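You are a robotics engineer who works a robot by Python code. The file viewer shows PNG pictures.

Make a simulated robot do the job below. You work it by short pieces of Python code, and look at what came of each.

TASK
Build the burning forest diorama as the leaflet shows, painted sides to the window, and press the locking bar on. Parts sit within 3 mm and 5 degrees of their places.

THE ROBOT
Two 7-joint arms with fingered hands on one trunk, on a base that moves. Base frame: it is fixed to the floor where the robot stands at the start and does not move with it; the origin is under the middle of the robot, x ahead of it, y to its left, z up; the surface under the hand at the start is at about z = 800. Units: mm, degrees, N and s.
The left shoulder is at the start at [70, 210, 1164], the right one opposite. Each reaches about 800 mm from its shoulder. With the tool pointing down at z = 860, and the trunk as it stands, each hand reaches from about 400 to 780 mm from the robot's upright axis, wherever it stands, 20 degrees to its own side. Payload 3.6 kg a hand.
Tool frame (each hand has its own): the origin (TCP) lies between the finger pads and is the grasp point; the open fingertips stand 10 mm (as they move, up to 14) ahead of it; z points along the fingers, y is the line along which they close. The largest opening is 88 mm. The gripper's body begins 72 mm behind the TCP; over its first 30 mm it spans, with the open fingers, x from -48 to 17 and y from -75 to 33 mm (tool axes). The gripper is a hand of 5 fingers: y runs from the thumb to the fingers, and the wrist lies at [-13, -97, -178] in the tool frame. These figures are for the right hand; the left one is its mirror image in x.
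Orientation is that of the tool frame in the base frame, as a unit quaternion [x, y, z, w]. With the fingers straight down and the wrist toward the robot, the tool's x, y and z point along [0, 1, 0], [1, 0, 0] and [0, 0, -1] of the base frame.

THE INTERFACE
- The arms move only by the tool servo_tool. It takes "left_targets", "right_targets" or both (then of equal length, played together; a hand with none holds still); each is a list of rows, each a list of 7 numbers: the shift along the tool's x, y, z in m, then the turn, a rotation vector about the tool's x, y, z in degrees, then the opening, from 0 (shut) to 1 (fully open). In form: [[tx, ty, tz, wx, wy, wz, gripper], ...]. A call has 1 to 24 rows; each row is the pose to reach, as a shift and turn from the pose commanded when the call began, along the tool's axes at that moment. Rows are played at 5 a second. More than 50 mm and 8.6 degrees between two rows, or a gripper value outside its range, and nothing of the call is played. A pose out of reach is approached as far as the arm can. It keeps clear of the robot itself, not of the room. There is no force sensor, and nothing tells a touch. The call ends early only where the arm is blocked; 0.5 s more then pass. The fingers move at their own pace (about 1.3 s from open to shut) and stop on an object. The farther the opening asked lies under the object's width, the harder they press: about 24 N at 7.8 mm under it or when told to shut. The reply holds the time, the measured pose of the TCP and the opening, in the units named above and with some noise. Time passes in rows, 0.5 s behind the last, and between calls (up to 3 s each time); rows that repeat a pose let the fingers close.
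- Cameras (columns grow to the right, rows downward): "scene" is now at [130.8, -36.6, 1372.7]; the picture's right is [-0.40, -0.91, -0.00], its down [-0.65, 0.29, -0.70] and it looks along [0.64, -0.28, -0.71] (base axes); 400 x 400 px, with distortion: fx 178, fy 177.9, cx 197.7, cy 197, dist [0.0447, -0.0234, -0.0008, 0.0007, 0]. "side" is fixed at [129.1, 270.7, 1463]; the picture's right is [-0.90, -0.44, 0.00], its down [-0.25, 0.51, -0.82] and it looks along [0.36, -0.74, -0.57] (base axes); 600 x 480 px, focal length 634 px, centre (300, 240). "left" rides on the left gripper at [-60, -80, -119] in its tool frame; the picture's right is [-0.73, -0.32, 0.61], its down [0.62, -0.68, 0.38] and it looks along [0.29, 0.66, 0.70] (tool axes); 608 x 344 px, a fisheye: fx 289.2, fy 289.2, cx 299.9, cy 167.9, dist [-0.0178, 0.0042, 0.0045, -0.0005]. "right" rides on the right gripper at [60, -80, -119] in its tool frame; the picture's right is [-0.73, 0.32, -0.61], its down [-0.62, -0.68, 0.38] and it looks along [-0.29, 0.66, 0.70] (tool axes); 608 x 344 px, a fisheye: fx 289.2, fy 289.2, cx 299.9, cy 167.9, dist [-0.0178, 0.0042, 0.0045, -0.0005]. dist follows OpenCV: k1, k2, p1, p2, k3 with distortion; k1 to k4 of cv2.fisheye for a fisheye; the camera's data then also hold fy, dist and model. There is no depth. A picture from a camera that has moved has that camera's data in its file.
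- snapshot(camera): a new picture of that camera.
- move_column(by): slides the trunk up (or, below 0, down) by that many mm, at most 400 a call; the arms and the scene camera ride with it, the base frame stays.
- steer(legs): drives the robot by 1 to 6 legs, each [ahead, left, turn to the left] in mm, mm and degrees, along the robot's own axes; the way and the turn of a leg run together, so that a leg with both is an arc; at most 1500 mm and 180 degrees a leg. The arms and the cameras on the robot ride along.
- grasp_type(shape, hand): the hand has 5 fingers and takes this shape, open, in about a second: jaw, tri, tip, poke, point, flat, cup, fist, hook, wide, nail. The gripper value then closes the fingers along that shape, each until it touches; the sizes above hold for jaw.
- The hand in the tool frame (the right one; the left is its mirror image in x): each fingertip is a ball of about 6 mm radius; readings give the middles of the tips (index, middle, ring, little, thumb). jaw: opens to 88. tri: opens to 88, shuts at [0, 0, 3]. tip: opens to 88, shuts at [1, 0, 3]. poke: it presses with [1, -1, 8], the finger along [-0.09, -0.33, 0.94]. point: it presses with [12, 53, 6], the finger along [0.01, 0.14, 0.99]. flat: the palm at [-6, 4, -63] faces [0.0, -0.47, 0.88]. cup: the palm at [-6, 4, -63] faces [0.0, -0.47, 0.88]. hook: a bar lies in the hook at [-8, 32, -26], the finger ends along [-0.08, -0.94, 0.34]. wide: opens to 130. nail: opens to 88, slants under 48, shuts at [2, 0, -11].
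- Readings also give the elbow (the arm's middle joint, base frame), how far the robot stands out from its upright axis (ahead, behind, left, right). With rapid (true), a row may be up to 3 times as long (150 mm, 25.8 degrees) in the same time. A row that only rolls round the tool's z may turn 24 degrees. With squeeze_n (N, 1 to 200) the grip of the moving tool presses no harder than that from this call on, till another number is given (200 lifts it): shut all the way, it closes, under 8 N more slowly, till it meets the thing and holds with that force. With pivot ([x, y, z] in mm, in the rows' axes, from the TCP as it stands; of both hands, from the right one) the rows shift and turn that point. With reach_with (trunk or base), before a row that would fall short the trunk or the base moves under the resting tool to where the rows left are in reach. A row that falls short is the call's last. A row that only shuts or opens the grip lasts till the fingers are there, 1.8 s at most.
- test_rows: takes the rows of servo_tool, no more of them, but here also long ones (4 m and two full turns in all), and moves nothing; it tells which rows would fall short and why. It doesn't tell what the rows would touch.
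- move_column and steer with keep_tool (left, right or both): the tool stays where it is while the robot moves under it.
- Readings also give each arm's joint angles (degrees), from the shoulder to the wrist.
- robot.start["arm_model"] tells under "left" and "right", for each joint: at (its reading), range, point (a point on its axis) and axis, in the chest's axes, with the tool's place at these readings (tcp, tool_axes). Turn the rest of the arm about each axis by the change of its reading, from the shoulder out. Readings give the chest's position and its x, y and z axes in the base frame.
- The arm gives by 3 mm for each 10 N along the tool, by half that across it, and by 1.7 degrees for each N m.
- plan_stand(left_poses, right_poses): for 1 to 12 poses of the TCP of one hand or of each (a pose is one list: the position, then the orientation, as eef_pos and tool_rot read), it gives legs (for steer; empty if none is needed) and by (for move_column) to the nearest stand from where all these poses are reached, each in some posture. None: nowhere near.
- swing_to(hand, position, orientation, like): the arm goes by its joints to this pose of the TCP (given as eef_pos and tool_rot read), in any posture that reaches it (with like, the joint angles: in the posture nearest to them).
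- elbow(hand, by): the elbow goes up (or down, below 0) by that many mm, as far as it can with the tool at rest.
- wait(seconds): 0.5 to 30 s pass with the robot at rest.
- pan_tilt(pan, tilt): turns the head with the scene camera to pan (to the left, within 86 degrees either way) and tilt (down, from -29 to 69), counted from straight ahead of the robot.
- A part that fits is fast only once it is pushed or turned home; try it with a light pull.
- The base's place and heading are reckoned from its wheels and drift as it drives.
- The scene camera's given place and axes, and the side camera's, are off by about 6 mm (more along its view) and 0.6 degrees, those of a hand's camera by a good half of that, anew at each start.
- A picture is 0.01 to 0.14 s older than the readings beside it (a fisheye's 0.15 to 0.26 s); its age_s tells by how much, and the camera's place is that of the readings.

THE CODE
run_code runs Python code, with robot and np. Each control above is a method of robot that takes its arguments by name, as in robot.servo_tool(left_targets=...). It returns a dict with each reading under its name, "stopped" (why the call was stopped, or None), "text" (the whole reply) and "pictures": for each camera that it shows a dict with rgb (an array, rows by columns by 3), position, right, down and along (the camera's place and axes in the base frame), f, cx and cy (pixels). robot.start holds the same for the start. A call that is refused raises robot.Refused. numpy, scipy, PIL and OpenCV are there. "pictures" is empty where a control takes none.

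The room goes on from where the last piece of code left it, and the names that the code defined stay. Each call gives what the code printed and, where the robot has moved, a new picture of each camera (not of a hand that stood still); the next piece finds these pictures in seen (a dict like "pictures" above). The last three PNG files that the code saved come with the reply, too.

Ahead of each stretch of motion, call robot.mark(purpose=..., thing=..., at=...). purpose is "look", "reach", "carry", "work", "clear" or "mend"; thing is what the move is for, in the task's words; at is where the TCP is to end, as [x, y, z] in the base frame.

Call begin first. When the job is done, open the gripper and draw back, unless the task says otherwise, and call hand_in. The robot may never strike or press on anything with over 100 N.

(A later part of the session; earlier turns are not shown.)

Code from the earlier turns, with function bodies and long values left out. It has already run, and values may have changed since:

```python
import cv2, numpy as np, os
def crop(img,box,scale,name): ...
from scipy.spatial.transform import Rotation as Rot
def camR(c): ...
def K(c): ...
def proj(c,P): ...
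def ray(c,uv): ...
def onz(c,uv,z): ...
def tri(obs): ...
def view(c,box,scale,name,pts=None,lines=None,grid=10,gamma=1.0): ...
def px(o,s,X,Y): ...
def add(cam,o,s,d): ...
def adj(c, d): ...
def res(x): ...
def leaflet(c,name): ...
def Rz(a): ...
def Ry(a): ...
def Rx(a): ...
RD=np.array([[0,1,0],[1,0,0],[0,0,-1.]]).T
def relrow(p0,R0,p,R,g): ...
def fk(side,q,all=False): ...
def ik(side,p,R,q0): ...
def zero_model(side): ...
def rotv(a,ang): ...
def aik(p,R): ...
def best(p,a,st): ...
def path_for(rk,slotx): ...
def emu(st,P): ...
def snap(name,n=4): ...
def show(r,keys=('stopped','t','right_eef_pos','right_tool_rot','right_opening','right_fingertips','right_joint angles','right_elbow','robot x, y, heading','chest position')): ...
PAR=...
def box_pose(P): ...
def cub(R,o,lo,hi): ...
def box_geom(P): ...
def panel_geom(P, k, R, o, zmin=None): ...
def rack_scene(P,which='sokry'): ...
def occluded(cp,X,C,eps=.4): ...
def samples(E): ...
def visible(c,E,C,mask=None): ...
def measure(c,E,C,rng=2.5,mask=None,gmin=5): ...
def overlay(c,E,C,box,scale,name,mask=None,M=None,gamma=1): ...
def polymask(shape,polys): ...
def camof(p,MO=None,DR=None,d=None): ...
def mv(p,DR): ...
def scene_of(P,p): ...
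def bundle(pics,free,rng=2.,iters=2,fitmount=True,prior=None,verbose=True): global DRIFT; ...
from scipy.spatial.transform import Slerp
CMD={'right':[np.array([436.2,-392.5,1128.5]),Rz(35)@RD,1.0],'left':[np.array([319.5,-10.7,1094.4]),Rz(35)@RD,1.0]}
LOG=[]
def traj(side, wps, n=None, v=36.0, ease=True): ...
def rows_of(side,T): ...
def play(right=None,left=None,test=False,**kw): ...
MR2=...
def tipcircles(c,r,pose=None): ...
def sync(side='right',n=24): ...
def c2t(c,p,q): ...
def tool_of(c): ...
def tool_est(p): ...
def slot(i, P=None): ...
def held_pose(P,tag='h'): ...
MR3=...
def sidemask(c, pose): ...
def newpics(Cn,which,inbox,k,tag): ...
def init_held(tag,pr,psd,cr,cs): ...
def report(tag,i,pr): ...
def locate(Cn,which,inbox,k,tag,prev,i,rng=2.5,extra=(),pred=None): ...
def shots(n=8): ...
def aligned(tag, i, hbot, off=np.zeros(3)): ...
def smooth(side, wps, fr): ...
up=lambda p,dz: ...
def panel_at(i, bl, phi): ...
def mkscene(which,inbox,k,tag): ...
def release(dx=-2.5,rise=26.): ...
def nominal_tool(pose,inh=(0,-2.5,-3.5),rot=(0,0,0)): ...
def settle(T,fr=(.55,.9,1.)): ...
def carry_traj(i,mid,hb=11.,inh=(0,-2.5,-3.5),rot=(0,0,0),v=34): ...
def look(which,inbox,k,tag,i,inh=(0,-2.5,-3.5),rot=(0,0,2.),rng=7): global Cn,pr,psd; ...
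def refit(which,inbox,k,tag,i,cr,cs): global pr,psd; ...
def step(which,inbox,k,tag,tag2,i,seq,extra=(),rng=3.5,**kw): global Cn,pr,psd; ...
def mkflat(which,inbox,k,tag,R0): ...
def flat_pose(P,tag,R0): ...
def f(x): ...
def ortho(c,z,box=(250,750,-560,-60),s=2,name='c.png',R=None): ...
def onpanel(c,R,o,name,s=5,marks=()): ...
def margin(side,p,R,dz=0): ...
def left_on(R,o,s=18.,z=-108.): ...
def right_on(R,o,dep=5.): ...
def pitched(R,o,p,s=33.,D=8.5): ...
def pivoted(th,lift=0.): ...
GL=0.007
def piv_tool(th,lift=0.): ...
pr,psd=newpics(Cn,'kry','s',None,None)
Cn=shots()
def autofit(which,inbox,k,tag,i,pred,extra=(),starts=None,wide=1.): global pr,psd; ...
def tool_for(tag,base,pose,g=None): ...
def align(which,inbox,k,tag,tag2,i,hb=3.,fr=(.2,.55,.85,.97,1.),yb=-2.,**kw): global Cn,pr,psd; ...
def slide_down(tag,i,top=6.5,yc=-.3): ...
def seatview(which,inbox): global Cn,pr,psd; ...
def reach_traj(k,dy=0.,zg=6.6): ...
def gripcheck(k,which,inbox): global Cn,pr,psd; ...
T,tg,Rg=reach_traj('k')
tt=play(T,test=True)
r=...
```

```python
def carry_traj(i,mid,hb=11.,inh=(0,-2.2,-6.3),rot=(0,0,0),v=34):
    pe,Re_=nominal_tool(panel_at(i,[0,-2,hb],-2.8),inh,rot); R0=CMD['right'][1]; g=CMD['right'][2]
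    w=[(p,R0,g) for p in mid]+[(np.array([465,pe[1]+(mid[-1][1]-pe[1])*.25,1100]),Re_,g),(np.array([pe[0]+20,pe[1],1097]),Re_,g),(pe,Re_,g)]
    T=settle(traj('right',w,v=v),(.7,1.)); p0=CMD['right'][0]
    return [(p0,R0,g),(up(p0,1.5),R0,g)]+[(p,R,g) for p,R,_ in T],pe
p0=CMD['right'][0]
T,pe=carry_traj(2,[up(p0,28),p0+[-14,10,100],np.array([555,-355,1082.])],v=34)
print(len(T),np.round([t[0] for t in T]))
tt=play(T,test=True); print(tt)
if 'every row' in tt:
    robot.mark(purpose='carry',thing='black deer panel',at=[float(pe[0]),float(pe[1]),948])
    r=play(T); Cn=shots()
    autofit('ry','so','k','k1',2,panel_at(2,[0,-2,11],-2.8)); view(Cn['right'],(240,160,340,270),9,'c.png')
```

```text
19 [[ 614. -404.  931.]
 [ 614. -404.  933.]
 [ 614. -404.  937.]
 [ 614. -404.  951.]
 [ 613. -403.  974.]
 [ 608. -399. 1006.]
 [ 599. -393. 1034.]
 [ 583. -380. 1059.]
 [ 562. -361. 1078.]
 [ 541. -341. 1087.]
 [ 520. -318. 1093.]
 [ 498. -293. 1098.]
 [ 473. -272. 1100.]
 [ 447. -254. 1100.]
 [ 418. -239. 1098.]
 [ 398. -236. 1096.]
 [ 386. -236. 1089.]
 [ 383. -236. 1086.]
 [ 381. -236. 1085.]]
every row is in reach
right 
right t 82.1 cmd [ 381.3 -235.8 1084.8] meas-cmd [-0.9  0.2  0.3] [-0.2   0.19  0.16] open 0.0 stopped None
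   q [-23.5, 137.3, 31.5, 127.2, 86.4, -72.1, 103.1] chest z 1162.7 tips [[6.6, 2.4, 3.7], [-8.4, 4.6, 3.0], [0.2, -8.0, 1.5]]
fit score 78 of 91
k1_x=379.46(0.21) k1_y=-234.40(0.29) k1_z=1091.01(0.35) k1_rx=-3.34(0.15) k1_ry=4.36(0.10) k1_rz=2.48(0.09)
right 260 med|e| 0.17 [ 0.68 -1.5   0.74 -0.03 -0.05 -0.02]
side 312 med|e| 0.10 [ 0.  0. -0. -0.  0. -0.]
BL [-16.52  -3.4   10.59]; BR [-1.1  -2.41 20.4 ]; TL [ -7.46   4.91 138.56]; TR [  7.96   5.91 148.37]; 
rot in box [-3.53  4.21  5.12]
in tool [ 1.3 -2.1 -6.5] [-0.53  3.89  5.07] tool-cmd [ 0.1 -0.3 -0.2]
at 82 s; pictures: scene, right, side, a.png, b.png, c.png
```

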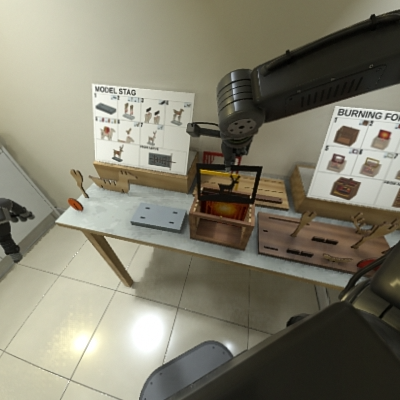

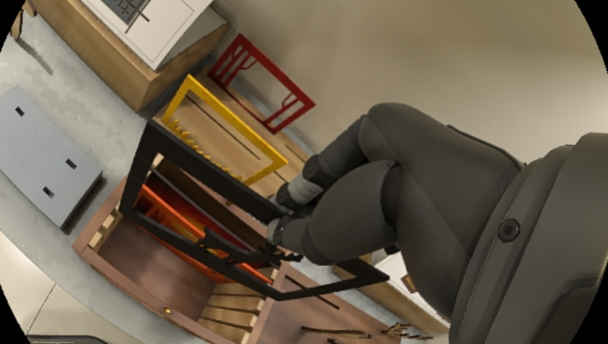

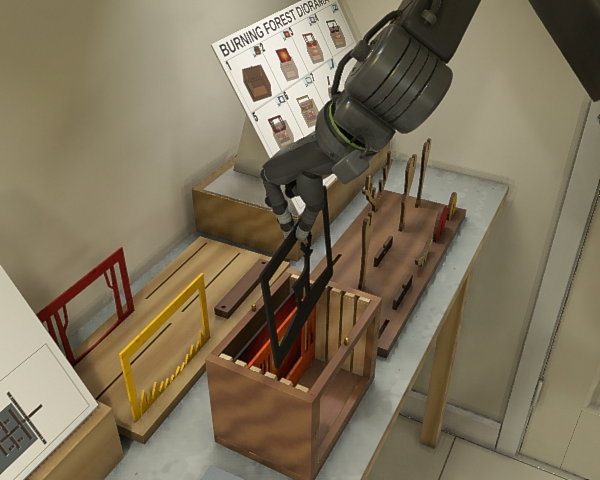

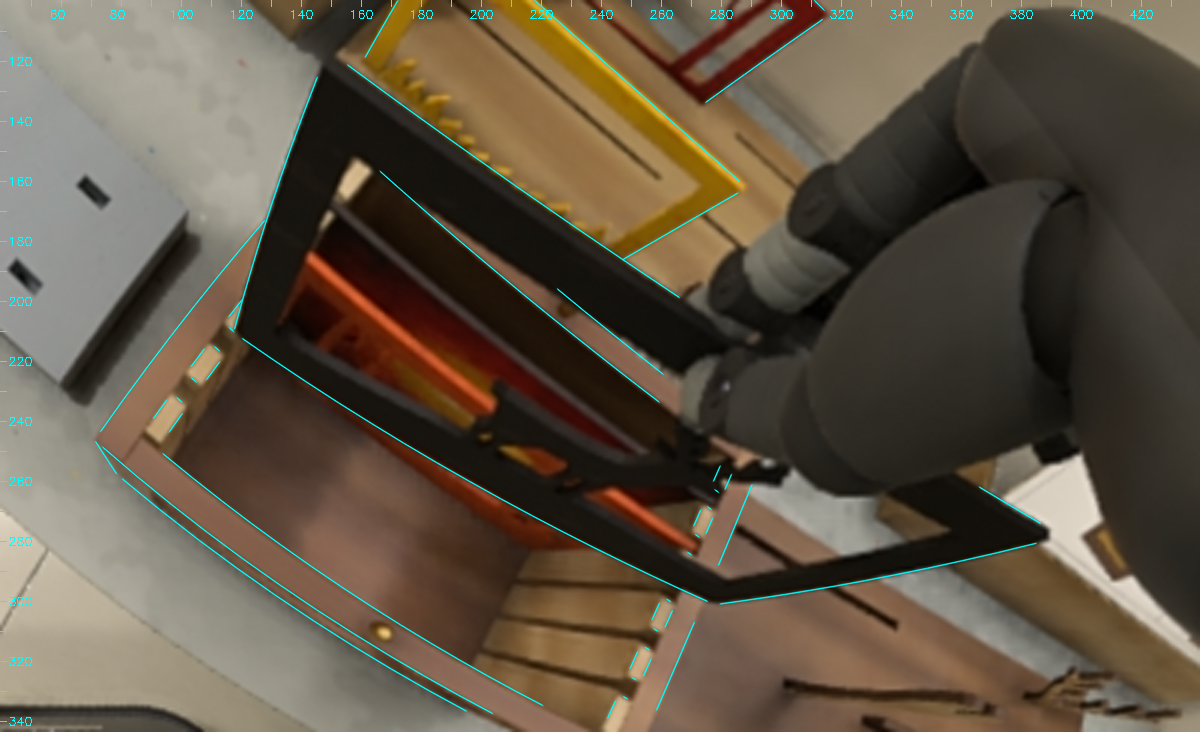

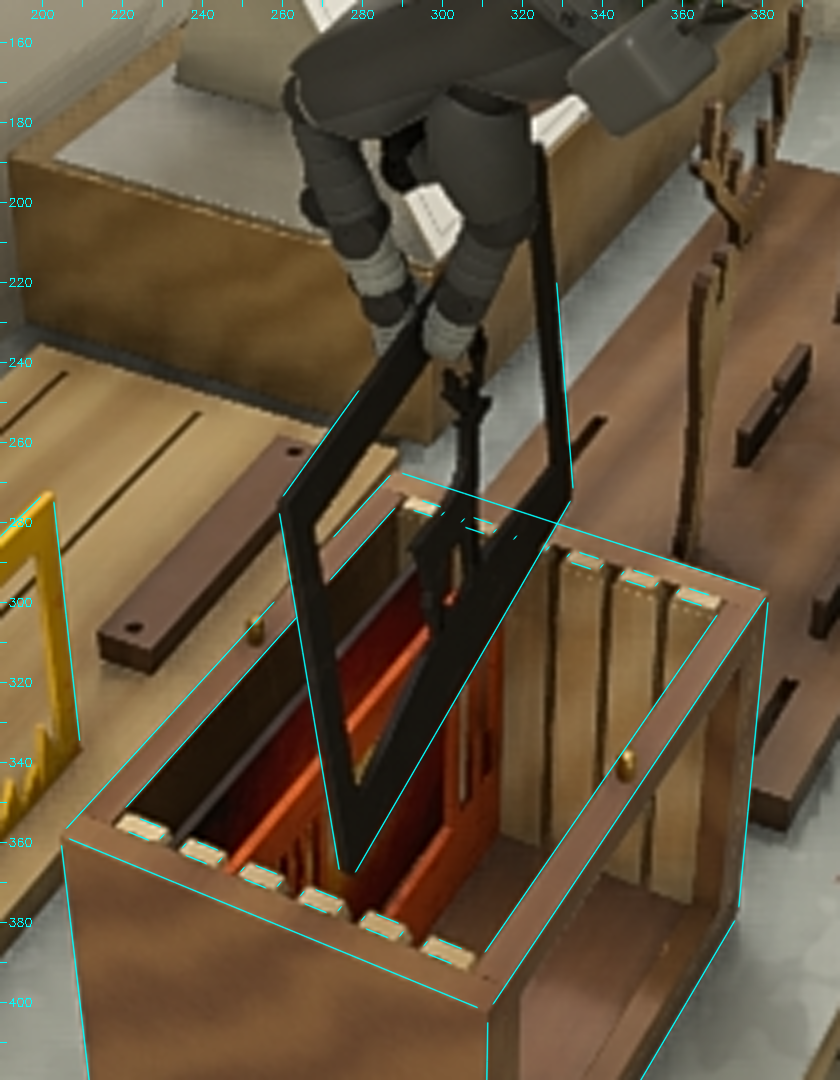

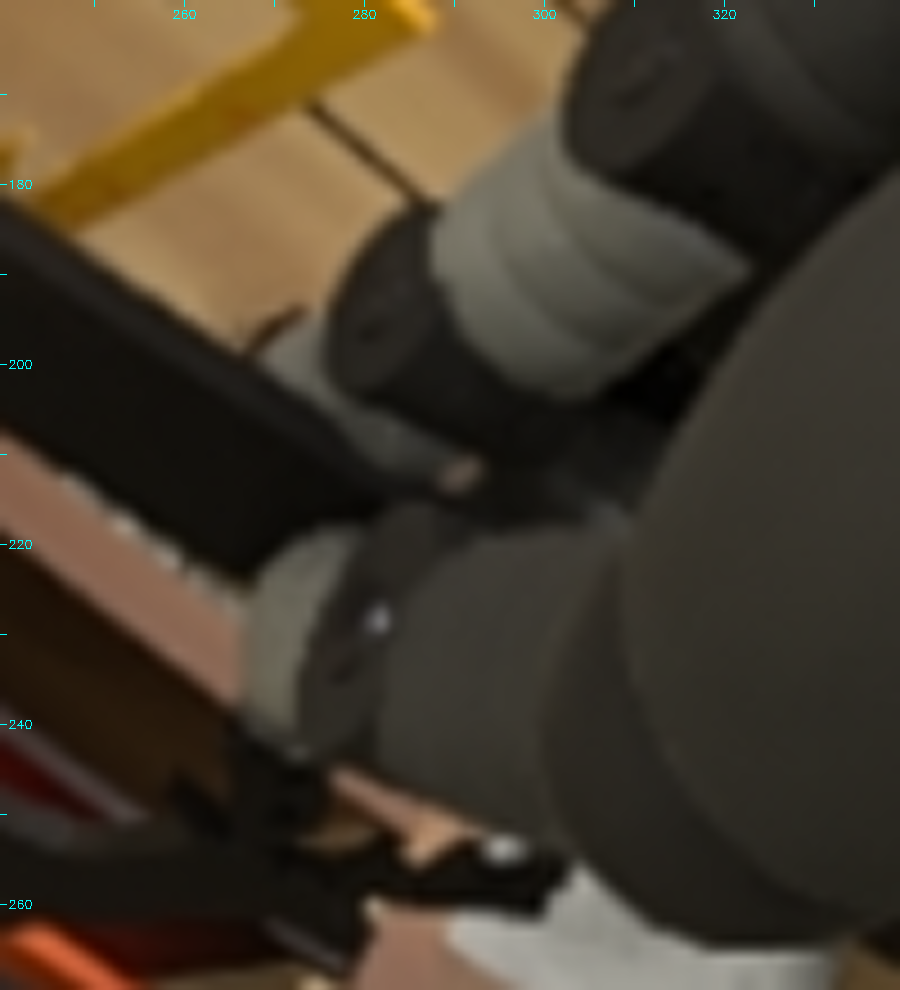

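```python
align('ry','so','k','k1','k2',2,hb=3.,yb=-2.2,fr=(.25,.65,.92,1.))
```

```text
right t 83.3 cmd [ 381.4 -237.2 1077. ] meas-cmd [-0.5  0.1  0. ] [0.21 0.1  0.34] open 0.0 stopped None
   q [-24.3, 140.1, 30.7, 129.6, 82.4, -73.8, 113.7] chest z 1162.7 tips [[6.6, 2.4, 3.7], [-8.4, 4.6, 3.0], [0.0, -6.1, 2.0]]
fit score 73 of 92
k2_x=379.94(0.22) k2_y=-234.73(0.28) k2_z=1084.28(0.33) k2_rx=-2.87(0.15) k2_ry=0.43(0.11) k2_rz=-3.69(0.09)
right 262 med|e| 0.17 [ 0.5  -0.14  0.58 -0.06 -0.17 -0.15]
side 318 med|e| 0.11 [ 0.  0. -0. -0.  0. -0.]
BL [ 1.34 -1.43  4.11]; BR [-2.06 -1.19 12.55]; TL [  2.45   4.97 132.51]; TR [ -0.96   5.22 140.95]; 
rot in box [-2.86  0.46 -1.17]
in tool [ 1.6 -1.8 -6.5] [-0.92  4.2   3.7 ] tool-cmd [0.6 0.3 1. ]
at 83 s; pictures: scene, right, side, a.png, b.png
```

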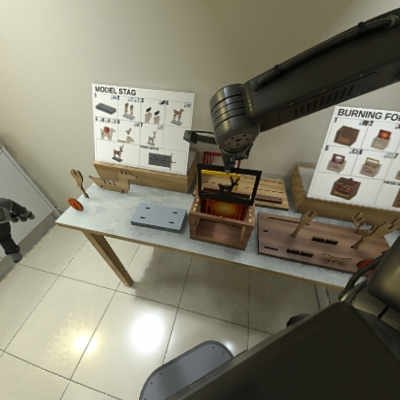

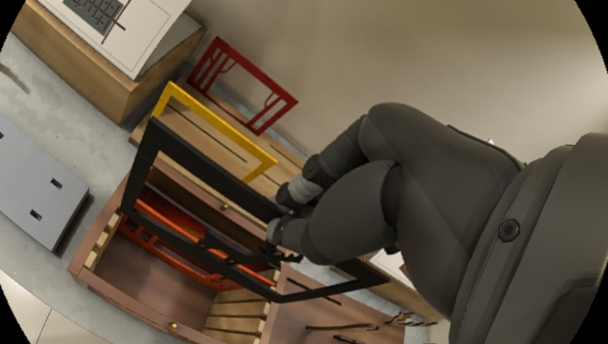

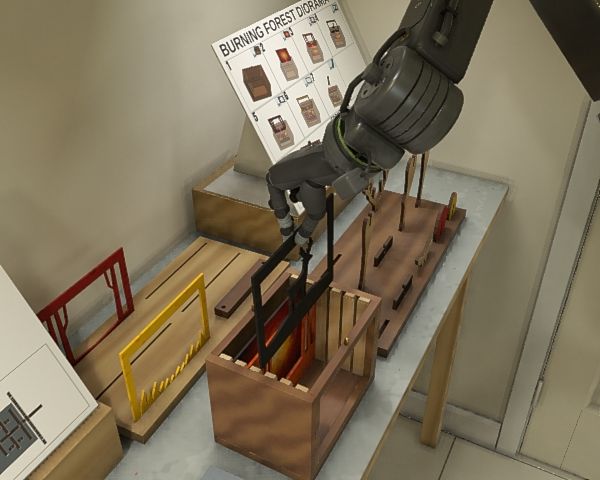

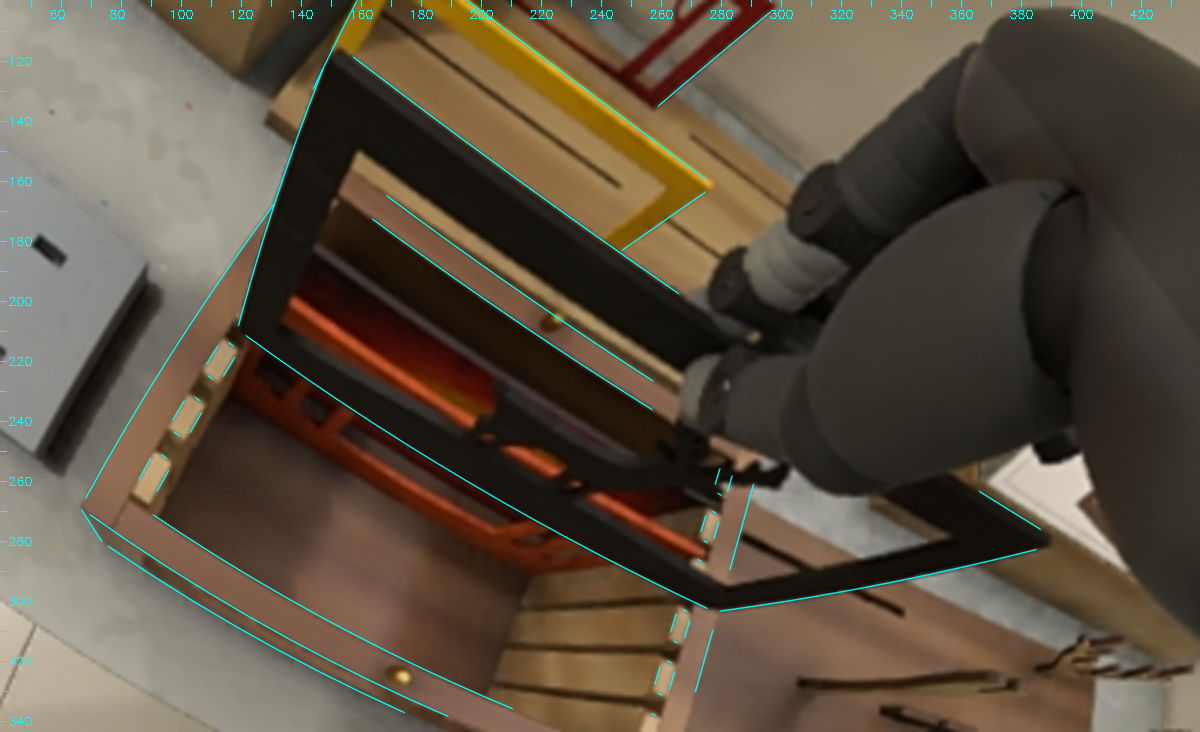

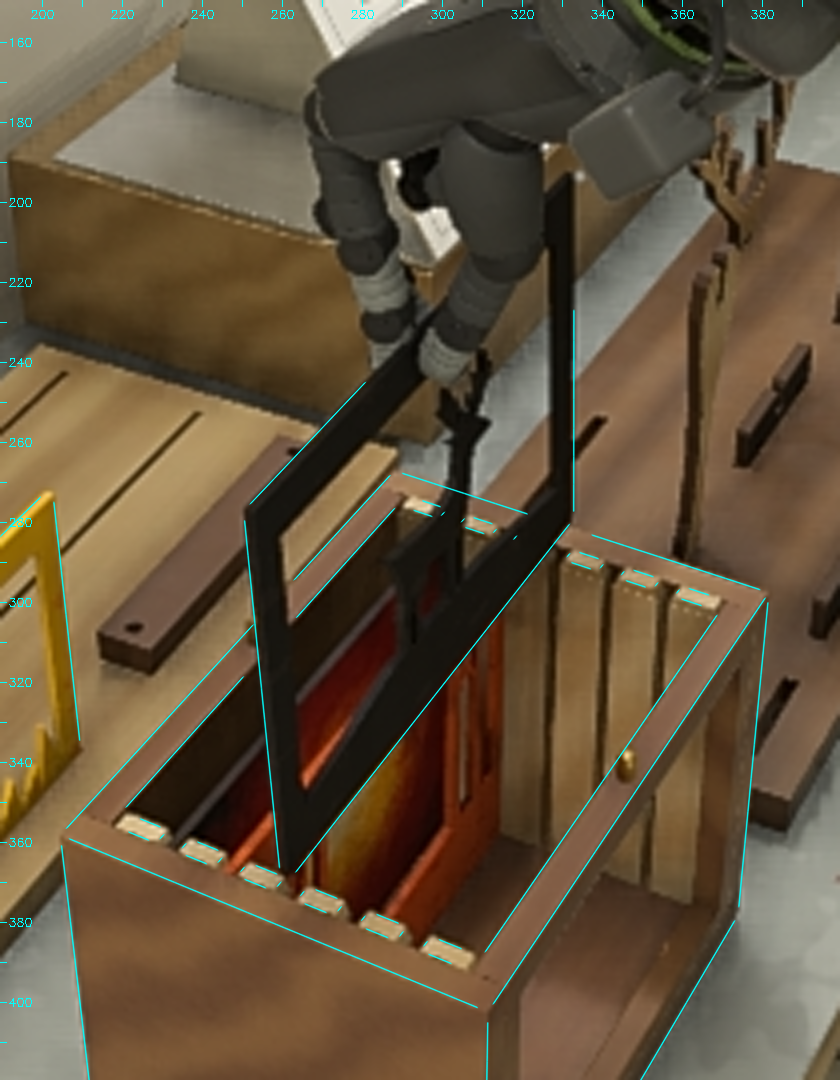

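```python
step('ry','so','k','k2','k3',2,[([-.4,-2,2.],-2.9),([-.4,-1.9,-1.5],-2.9),([-.3,-1.,-4],-2.9),([-.2,0,-4.8],-2.9)])
```

```text
right t 84.5 cmd [ 380.6 -235.6 1068.1] meas-cmd [-1.   0.8  1.1] [-0.29 -0.07 -0.04] open 0.0 stopped None
   q [-25.4, 140.6, 30.4, 130.7, 80.4, -73.2, 115.1] chest z 1162.7 tips [[6.6, 2.4, 3.7], [-8.4, 4.6, 3.0], [-0.3, -7.3, 1.9]]
fit score 69 of 89
k3_x=378.40(0.22) k3_y=-234.53(0.27) k3_z=1076.17(0.35) k3_rx=-4.53(0.16) k3_ry=0.57(0.11) k3_rz=-1.85(0.10)
right 259 med|e| 0.18 [ 1.43 -0.99 -0.66  0.01  0.05 -0.04]
side 316 med|e| 0.10 [ 0.  0. -0. -0.  0. -0.]
BL [-3.01 -5.22 -6.2 ]; BR [-0.94 -4.68  7.14]; TL [ -1.84   4.96 121.95]; TR [  0.23   5.5  135.29]; 
rot in box [-4.54  0.55  0.68]
in tool [ 1.4 -1.9 -6.6] [-2.12  5.08  4.73] tool-cmd [ 0.1 -0.9  1.6]
at 85 s; pictures: scene, right, side, a.png, b.png
```

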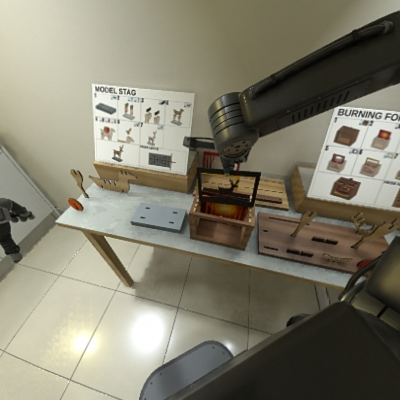

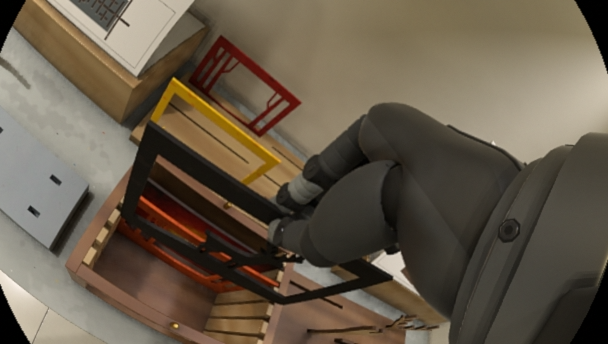

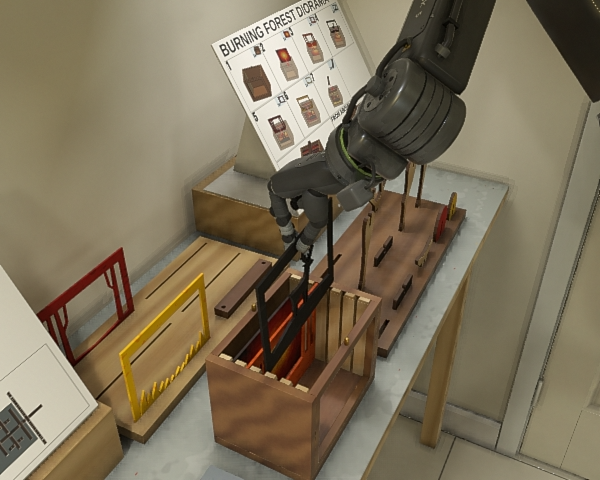

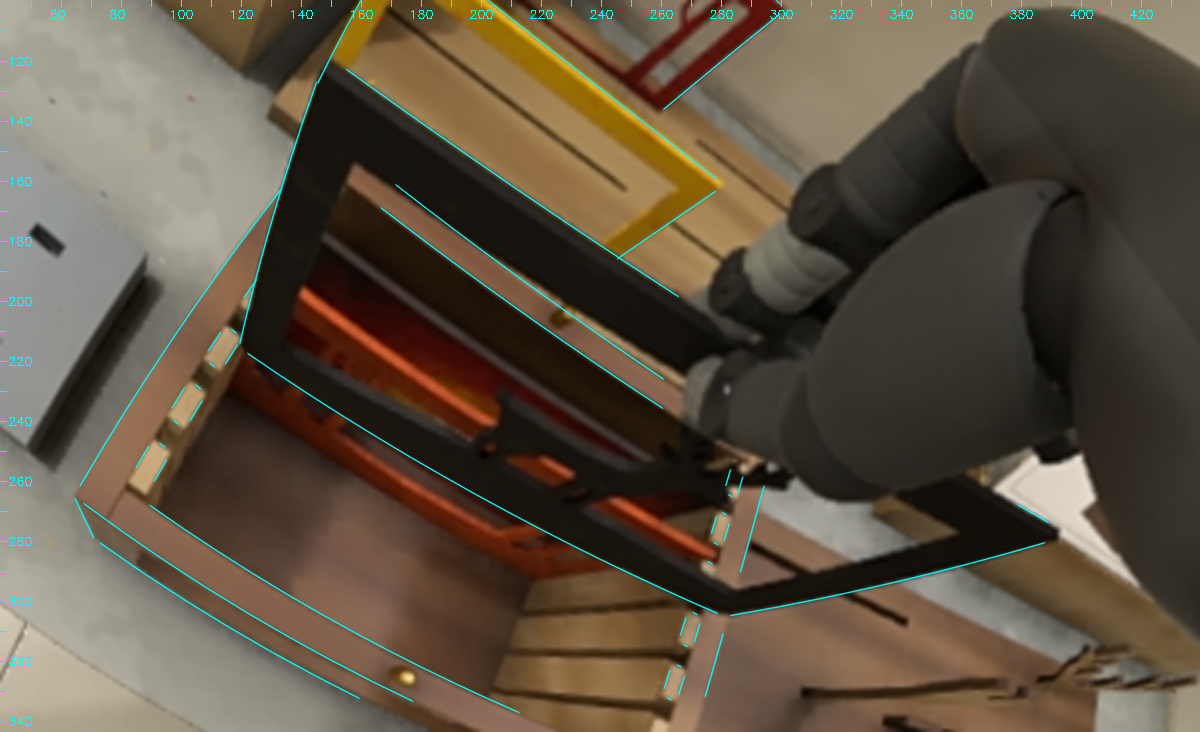

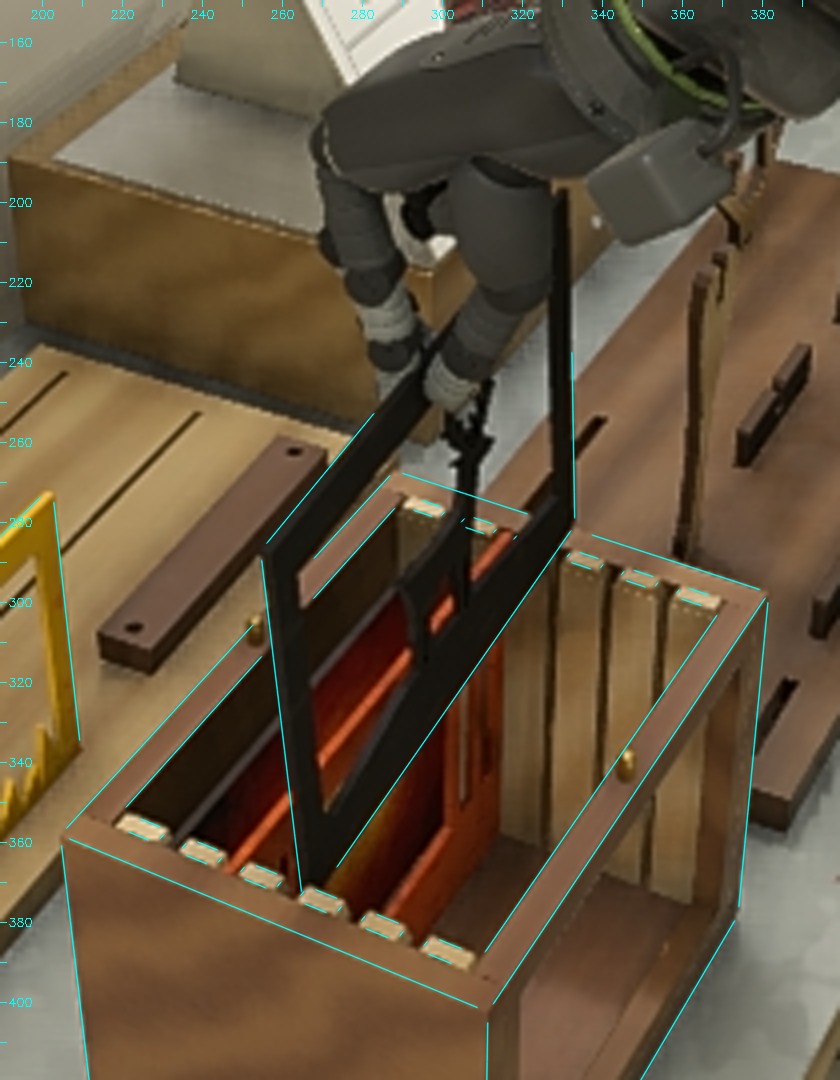

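```python
import inspect
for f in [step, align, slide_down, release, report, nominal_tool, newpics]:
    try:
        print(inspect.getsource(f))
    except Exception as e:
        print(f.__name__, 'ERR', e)
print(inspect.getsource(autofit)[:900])
Cn=shots()
view(Cn['right'],(40,80,440,344),3,'a.png'); view(Cn['side'],(190,150,400,420),4,'b.png')
```

```text
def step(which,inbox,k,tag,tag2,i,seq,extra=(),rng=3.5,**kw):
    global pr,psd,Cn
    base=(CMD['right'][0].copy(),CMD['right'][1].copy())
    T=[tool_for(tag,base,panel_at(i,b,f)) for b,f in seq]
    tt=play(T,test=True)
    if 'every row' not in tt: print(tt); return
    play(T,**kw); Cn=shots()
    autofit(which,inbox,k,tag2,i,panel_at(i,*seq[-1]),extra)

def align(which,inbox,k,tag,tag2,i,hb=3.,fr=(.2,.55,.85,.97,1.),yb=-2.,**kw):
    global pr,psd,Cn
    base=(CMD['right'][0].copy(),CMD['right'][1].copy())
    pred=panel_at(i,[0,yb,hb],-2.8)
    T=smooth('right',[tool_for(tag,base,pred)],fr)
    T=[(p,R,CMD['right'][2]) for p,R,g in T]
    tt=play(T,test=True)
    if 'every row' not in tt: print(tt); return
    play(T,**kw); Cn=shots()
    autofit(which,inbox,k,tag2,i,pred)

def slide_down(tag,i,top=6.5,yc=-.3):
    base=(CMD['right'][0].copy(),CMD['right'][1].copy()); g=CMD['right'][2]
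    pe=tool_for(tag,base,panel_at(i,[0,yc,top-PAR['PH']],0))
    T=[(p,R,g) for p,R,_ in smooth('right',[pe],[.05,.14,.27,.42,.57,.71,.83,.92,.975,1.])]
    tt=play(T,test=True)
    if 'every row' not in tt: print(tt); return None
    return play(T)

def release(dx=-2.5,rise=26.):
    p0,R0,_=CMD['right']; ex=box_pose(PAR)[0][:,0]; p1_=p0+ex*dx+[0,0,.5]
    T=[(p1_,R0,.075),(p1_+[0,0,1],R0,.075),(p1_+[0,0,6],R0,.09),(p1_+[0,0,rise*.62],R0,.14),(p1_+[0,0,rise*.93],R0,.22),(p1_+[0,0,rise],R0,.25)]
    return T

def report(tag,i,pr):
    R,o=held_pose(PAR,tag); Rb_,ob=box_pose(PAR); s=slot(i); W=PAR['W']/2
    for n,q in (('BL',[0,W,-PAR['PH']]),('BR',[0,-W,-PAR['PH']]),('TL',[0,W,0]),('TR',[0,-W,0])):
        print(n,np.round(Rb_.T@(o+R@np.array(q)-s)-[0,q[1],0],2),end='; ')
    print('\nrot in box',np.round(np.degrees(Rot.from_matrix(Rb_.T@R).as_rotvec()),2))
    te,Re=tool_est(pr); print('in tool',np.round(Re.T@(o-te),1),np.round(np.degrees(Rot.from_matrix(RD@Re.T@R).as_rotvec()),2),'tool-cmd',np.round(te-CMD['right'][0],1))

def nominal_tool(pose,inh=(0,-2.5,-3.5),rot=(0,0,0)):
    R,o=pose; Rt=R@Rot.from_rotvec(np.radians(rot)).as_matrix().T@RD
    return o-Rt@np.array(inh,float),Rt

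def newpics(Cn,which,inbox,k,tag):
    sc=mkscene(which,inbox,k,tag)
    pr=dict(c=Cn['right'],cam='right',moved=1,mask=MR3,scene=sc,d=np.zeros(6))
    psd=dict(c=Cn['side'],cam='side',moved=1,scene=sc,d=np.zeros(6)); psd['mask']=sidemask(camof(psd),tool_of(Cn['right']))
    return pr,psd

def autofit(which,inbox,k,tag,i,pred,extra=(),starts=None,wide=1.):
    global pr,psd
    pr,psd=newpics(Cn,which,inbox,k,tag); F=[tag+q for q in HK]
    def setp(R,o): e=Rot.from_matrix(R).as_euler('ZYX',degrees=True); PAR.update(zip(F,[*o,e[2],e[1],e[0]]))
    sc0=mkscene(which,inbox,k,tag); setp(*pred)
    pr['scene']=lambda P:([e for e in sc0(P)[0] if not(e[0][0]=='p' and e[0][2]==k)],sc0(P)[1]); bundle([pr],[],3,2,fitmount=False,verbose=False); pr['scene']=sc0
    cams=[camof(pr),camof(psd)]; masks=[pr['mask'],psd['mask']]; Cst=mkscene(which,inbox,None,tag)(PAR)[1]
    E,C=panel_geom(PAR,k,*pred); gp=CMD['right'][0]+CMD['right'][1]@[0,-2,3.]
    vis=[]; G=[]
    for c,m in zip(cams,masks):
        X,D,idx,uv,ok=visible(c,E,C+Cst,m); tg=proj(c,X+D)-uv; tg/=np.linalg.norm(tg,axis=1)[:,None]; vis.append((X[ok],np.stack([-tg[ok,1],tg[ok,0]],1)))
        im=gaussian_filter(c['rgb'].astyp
at 85 s; pictures: a.png, b.png
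```

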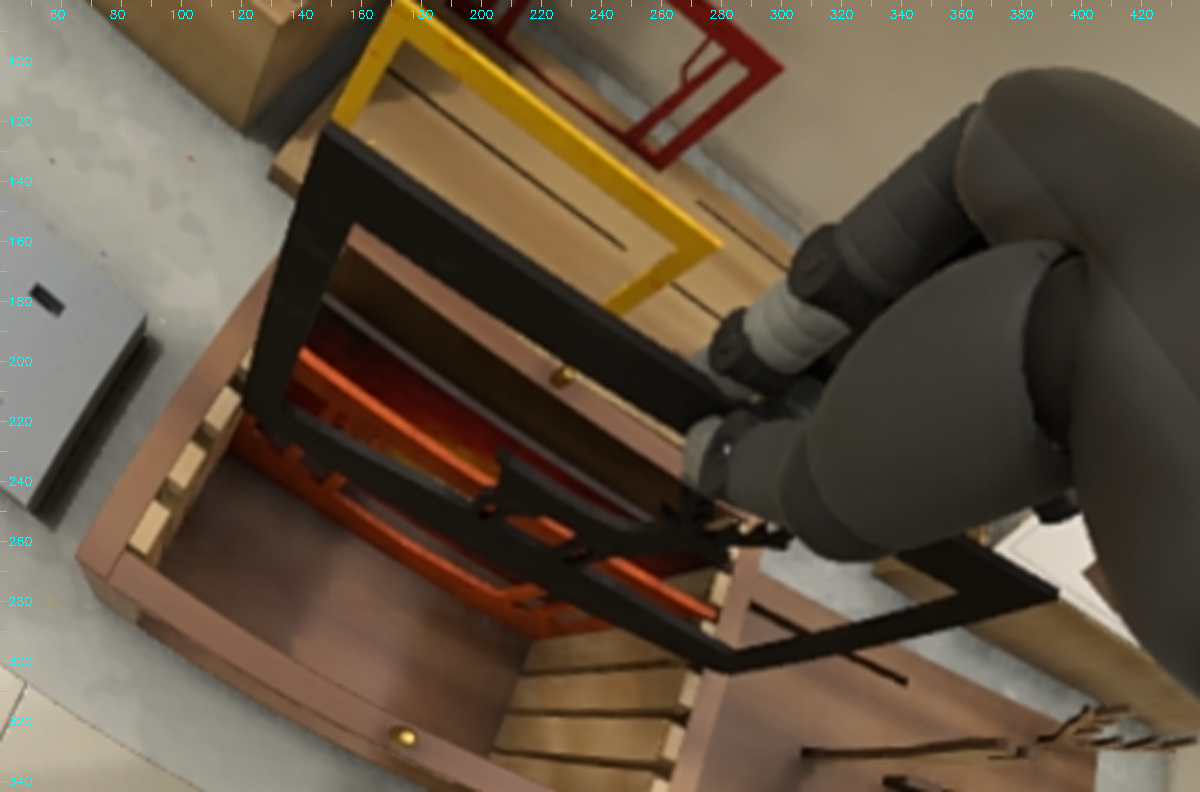

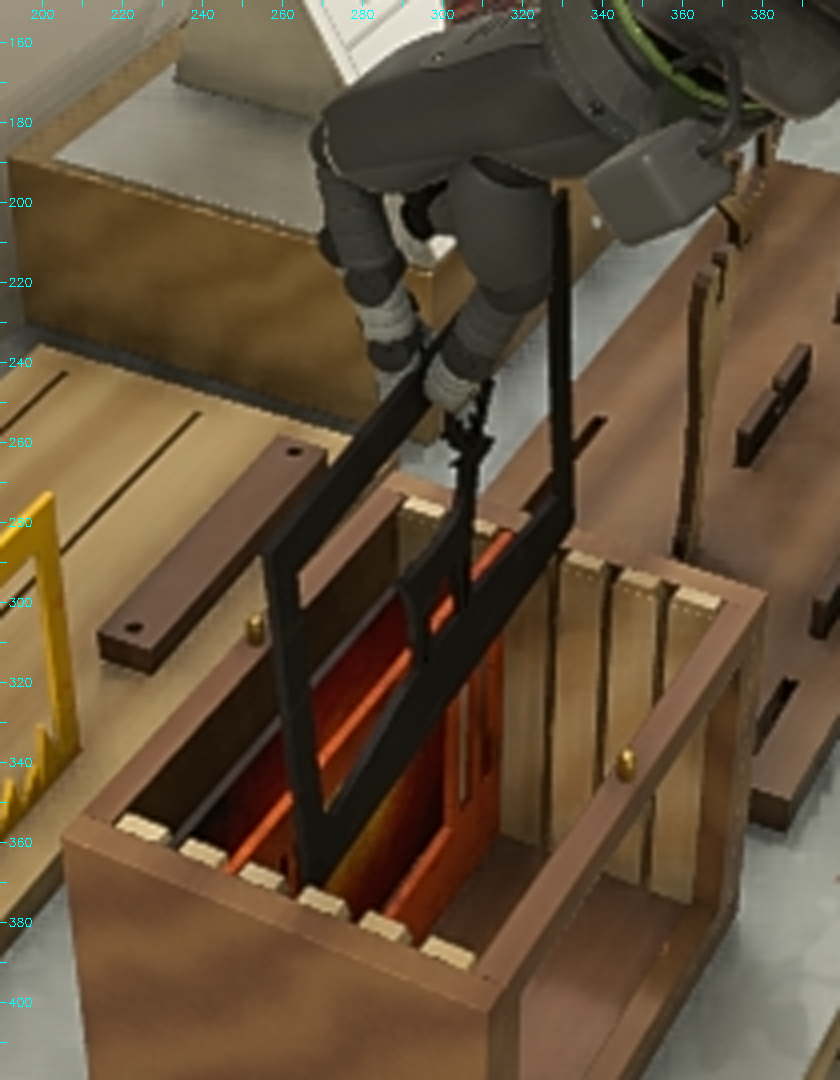

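```python
robot.mark(purpose='mend',thing='black deer frame',at=[383,-238,1076])
step('ry','so','k','k3','k4',2,[([-2.6,-5.8,-4.5],-4.3),([-1.6,-6.0,-.5],-3.8),([-.3,-5.2,2.2],-3.3),([0,-4.2,2.5],-3.1),([0,-4.0,2.5],-3.1)])
```

```text
right t 85.7 cmd [ 381.4 -237.6 1075. ] meas-cmd [ 1.1 -0.1 -1.2] [-0.16  0.22  0.21] open 0.0 stopped None
   q [-24.1, 139.3, 29.9, 131.1, 79.9, -73.2, 115.4] chest z 1162.7 tips [[6.6, 2.4, 3.7], [-6.9, 5.0, 3.8], [0.3, -7.3, 2.9]]
fit score 70 of 90
k4_x=380.25(0.23) k4_y=-238.09(0.27) k4_z=1080.58(0.36) k4_rx=0.10(0.15) k4_ry=0.29(0.11) k4_rz=-0.85(0.10)
right 249 med|e| 0.17 [ 1.14  0.33 -1.31 -0.07  0.07 -0.12]
side 317 med|e| 0.09 [ 0.  0. -0. -0.  0. -0.]
BL [-1.91  1.93  4.62]; BR [3.   2.   4.32]; TL [ -1.25   1.72 133.18]; TR [  3.65   1.79 132.88]; 
rot in box [0.1  0.29 1.67]
in tool [ 1.2 -1.6 -6.3] [1.16 5.24 6.18] tool-cmd [ 0.9 -2.  -0.5]
at 86 s; pictures: scene, right, side, a.png, b.png
```

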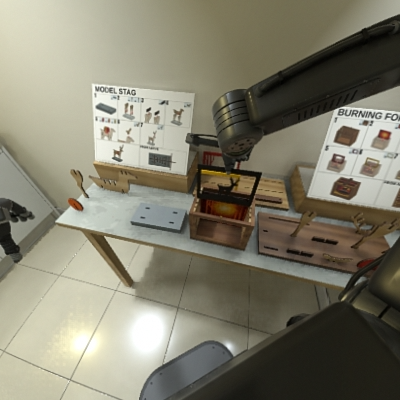

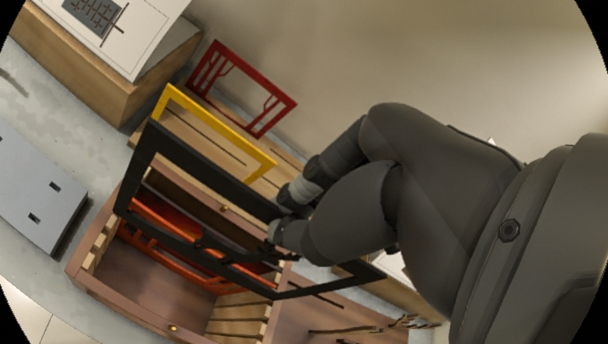

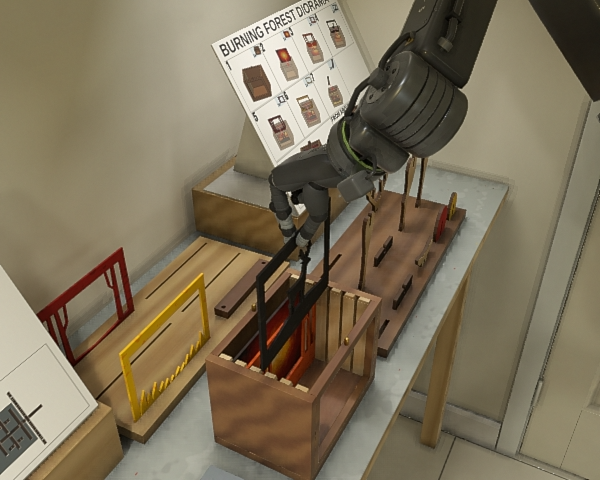

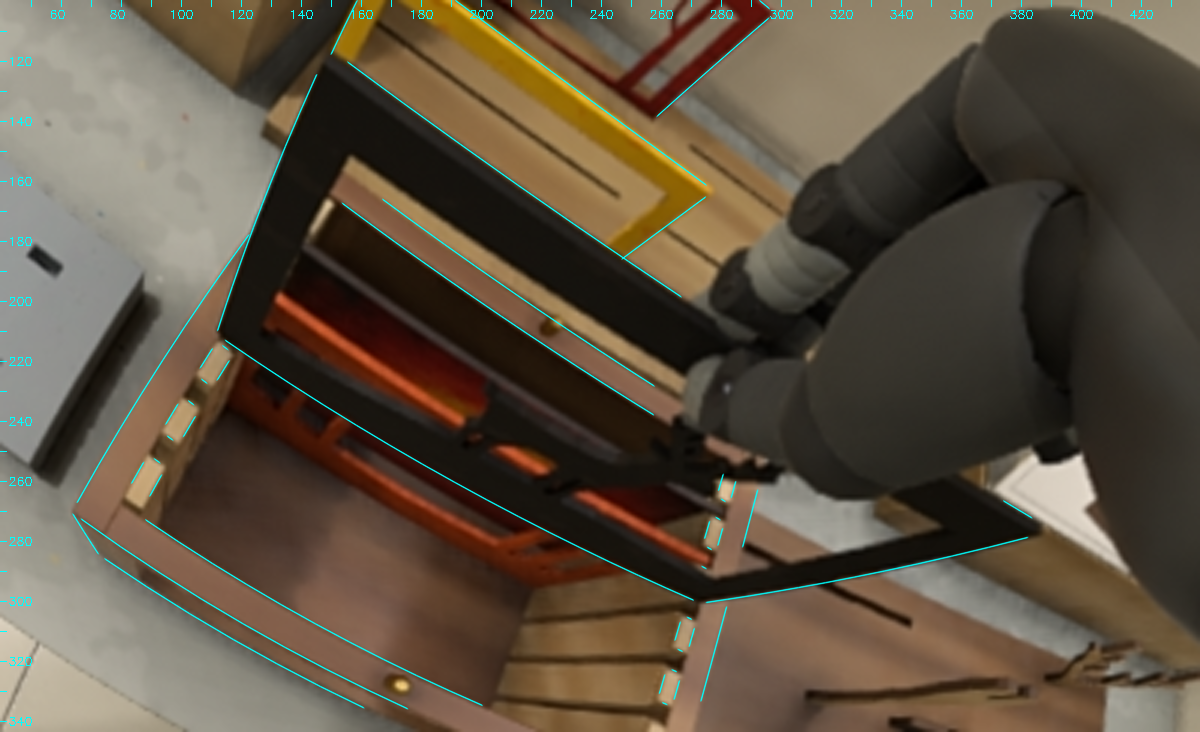

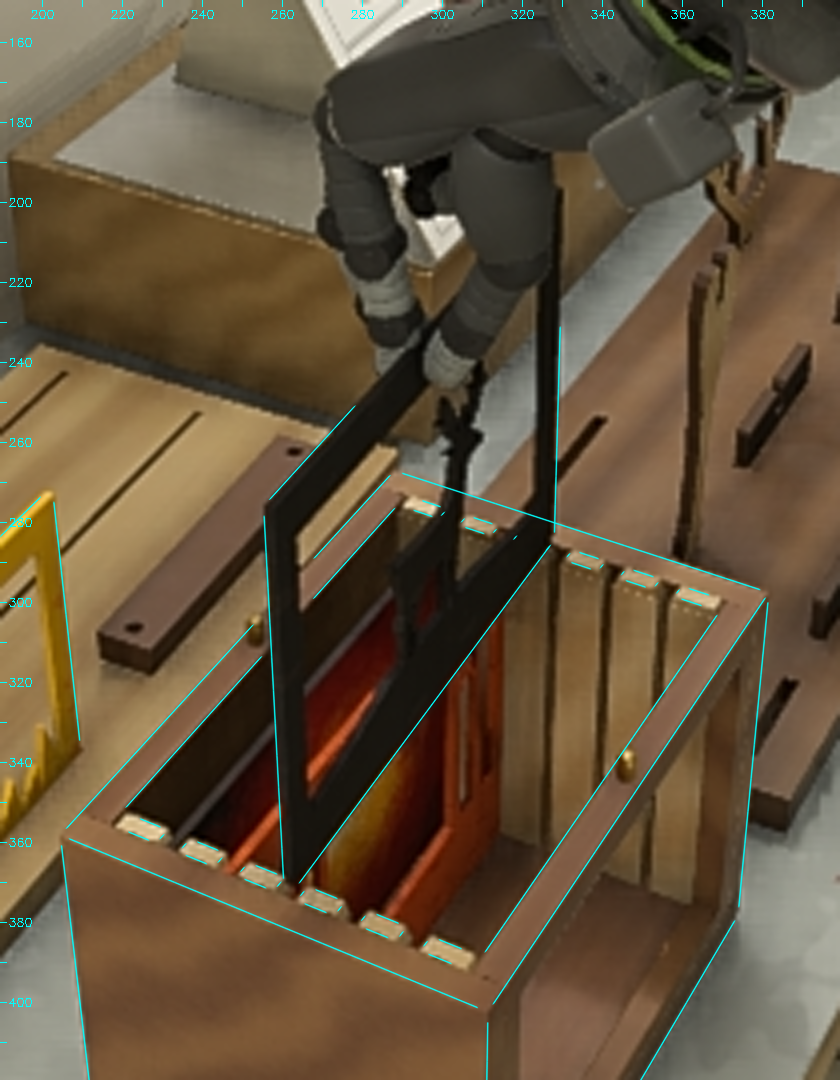

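```python
robot.mark(purpose='carry',thing='black deer frame',at=[382,-234,1068])
step('ry','so','k','k4','k5',2,[([.2,-1.2,3.8],-1.8),([.8,-2.9,2.4],-3.2),([.9,-2.9,1.],-3.4),([.9,-2.7,-2.5],-3.6),([.9,-1.5,-5],-3.8),([.9,-.6,-5.6],-3.9)])
```

```text
right t 87.2 cmd [ 381.4 -231.4 1070.3] meas-cmd [ 0.7 -0.2  0.7] [-0.   -0.03  0.14] open 0.0 stopped None
   q [-27.0, 144.3, 31.4, 128.4, 82.6, -75.2, 116.2] chest z 1162.7 tips [[6.6, 2.4, 3.7], [-6.6, 4.3, 3.3], [0.2, -7.9, 2.5]]
fit score 63 of 88
k5_x=380.32(0.27) k5_y=-230.24(0.27) k5_z=1077.26(0.37) k5_rx=-5.12(0.16) k5_ry=0.19(0.12) k5_rz=-2.87(0.11)
right 256 med|e| 0.16 [ 1.09  0.32 -0.53 -0.13 -0.04 -0.06]
side 313 med|e| 0.11 [ 0.  0. -0. -0.  0. -0.]
BL [ 0.93 -2.2  -5.86]; BR [-0.07 -1.52  9.19]; TL [  1.43   9.27 122.18]; TR [  0.43   9.94 137.24]; 
rot in box [-5.12  0.21 -0.35]
in tool [ 1.6 -1.6 -6.2] [-0.33  5.52  6.05] tool-cmd [ 0.8 -1.2  1.1]
at 87 s; pictures: scene, right, side, a.png, b.png
```

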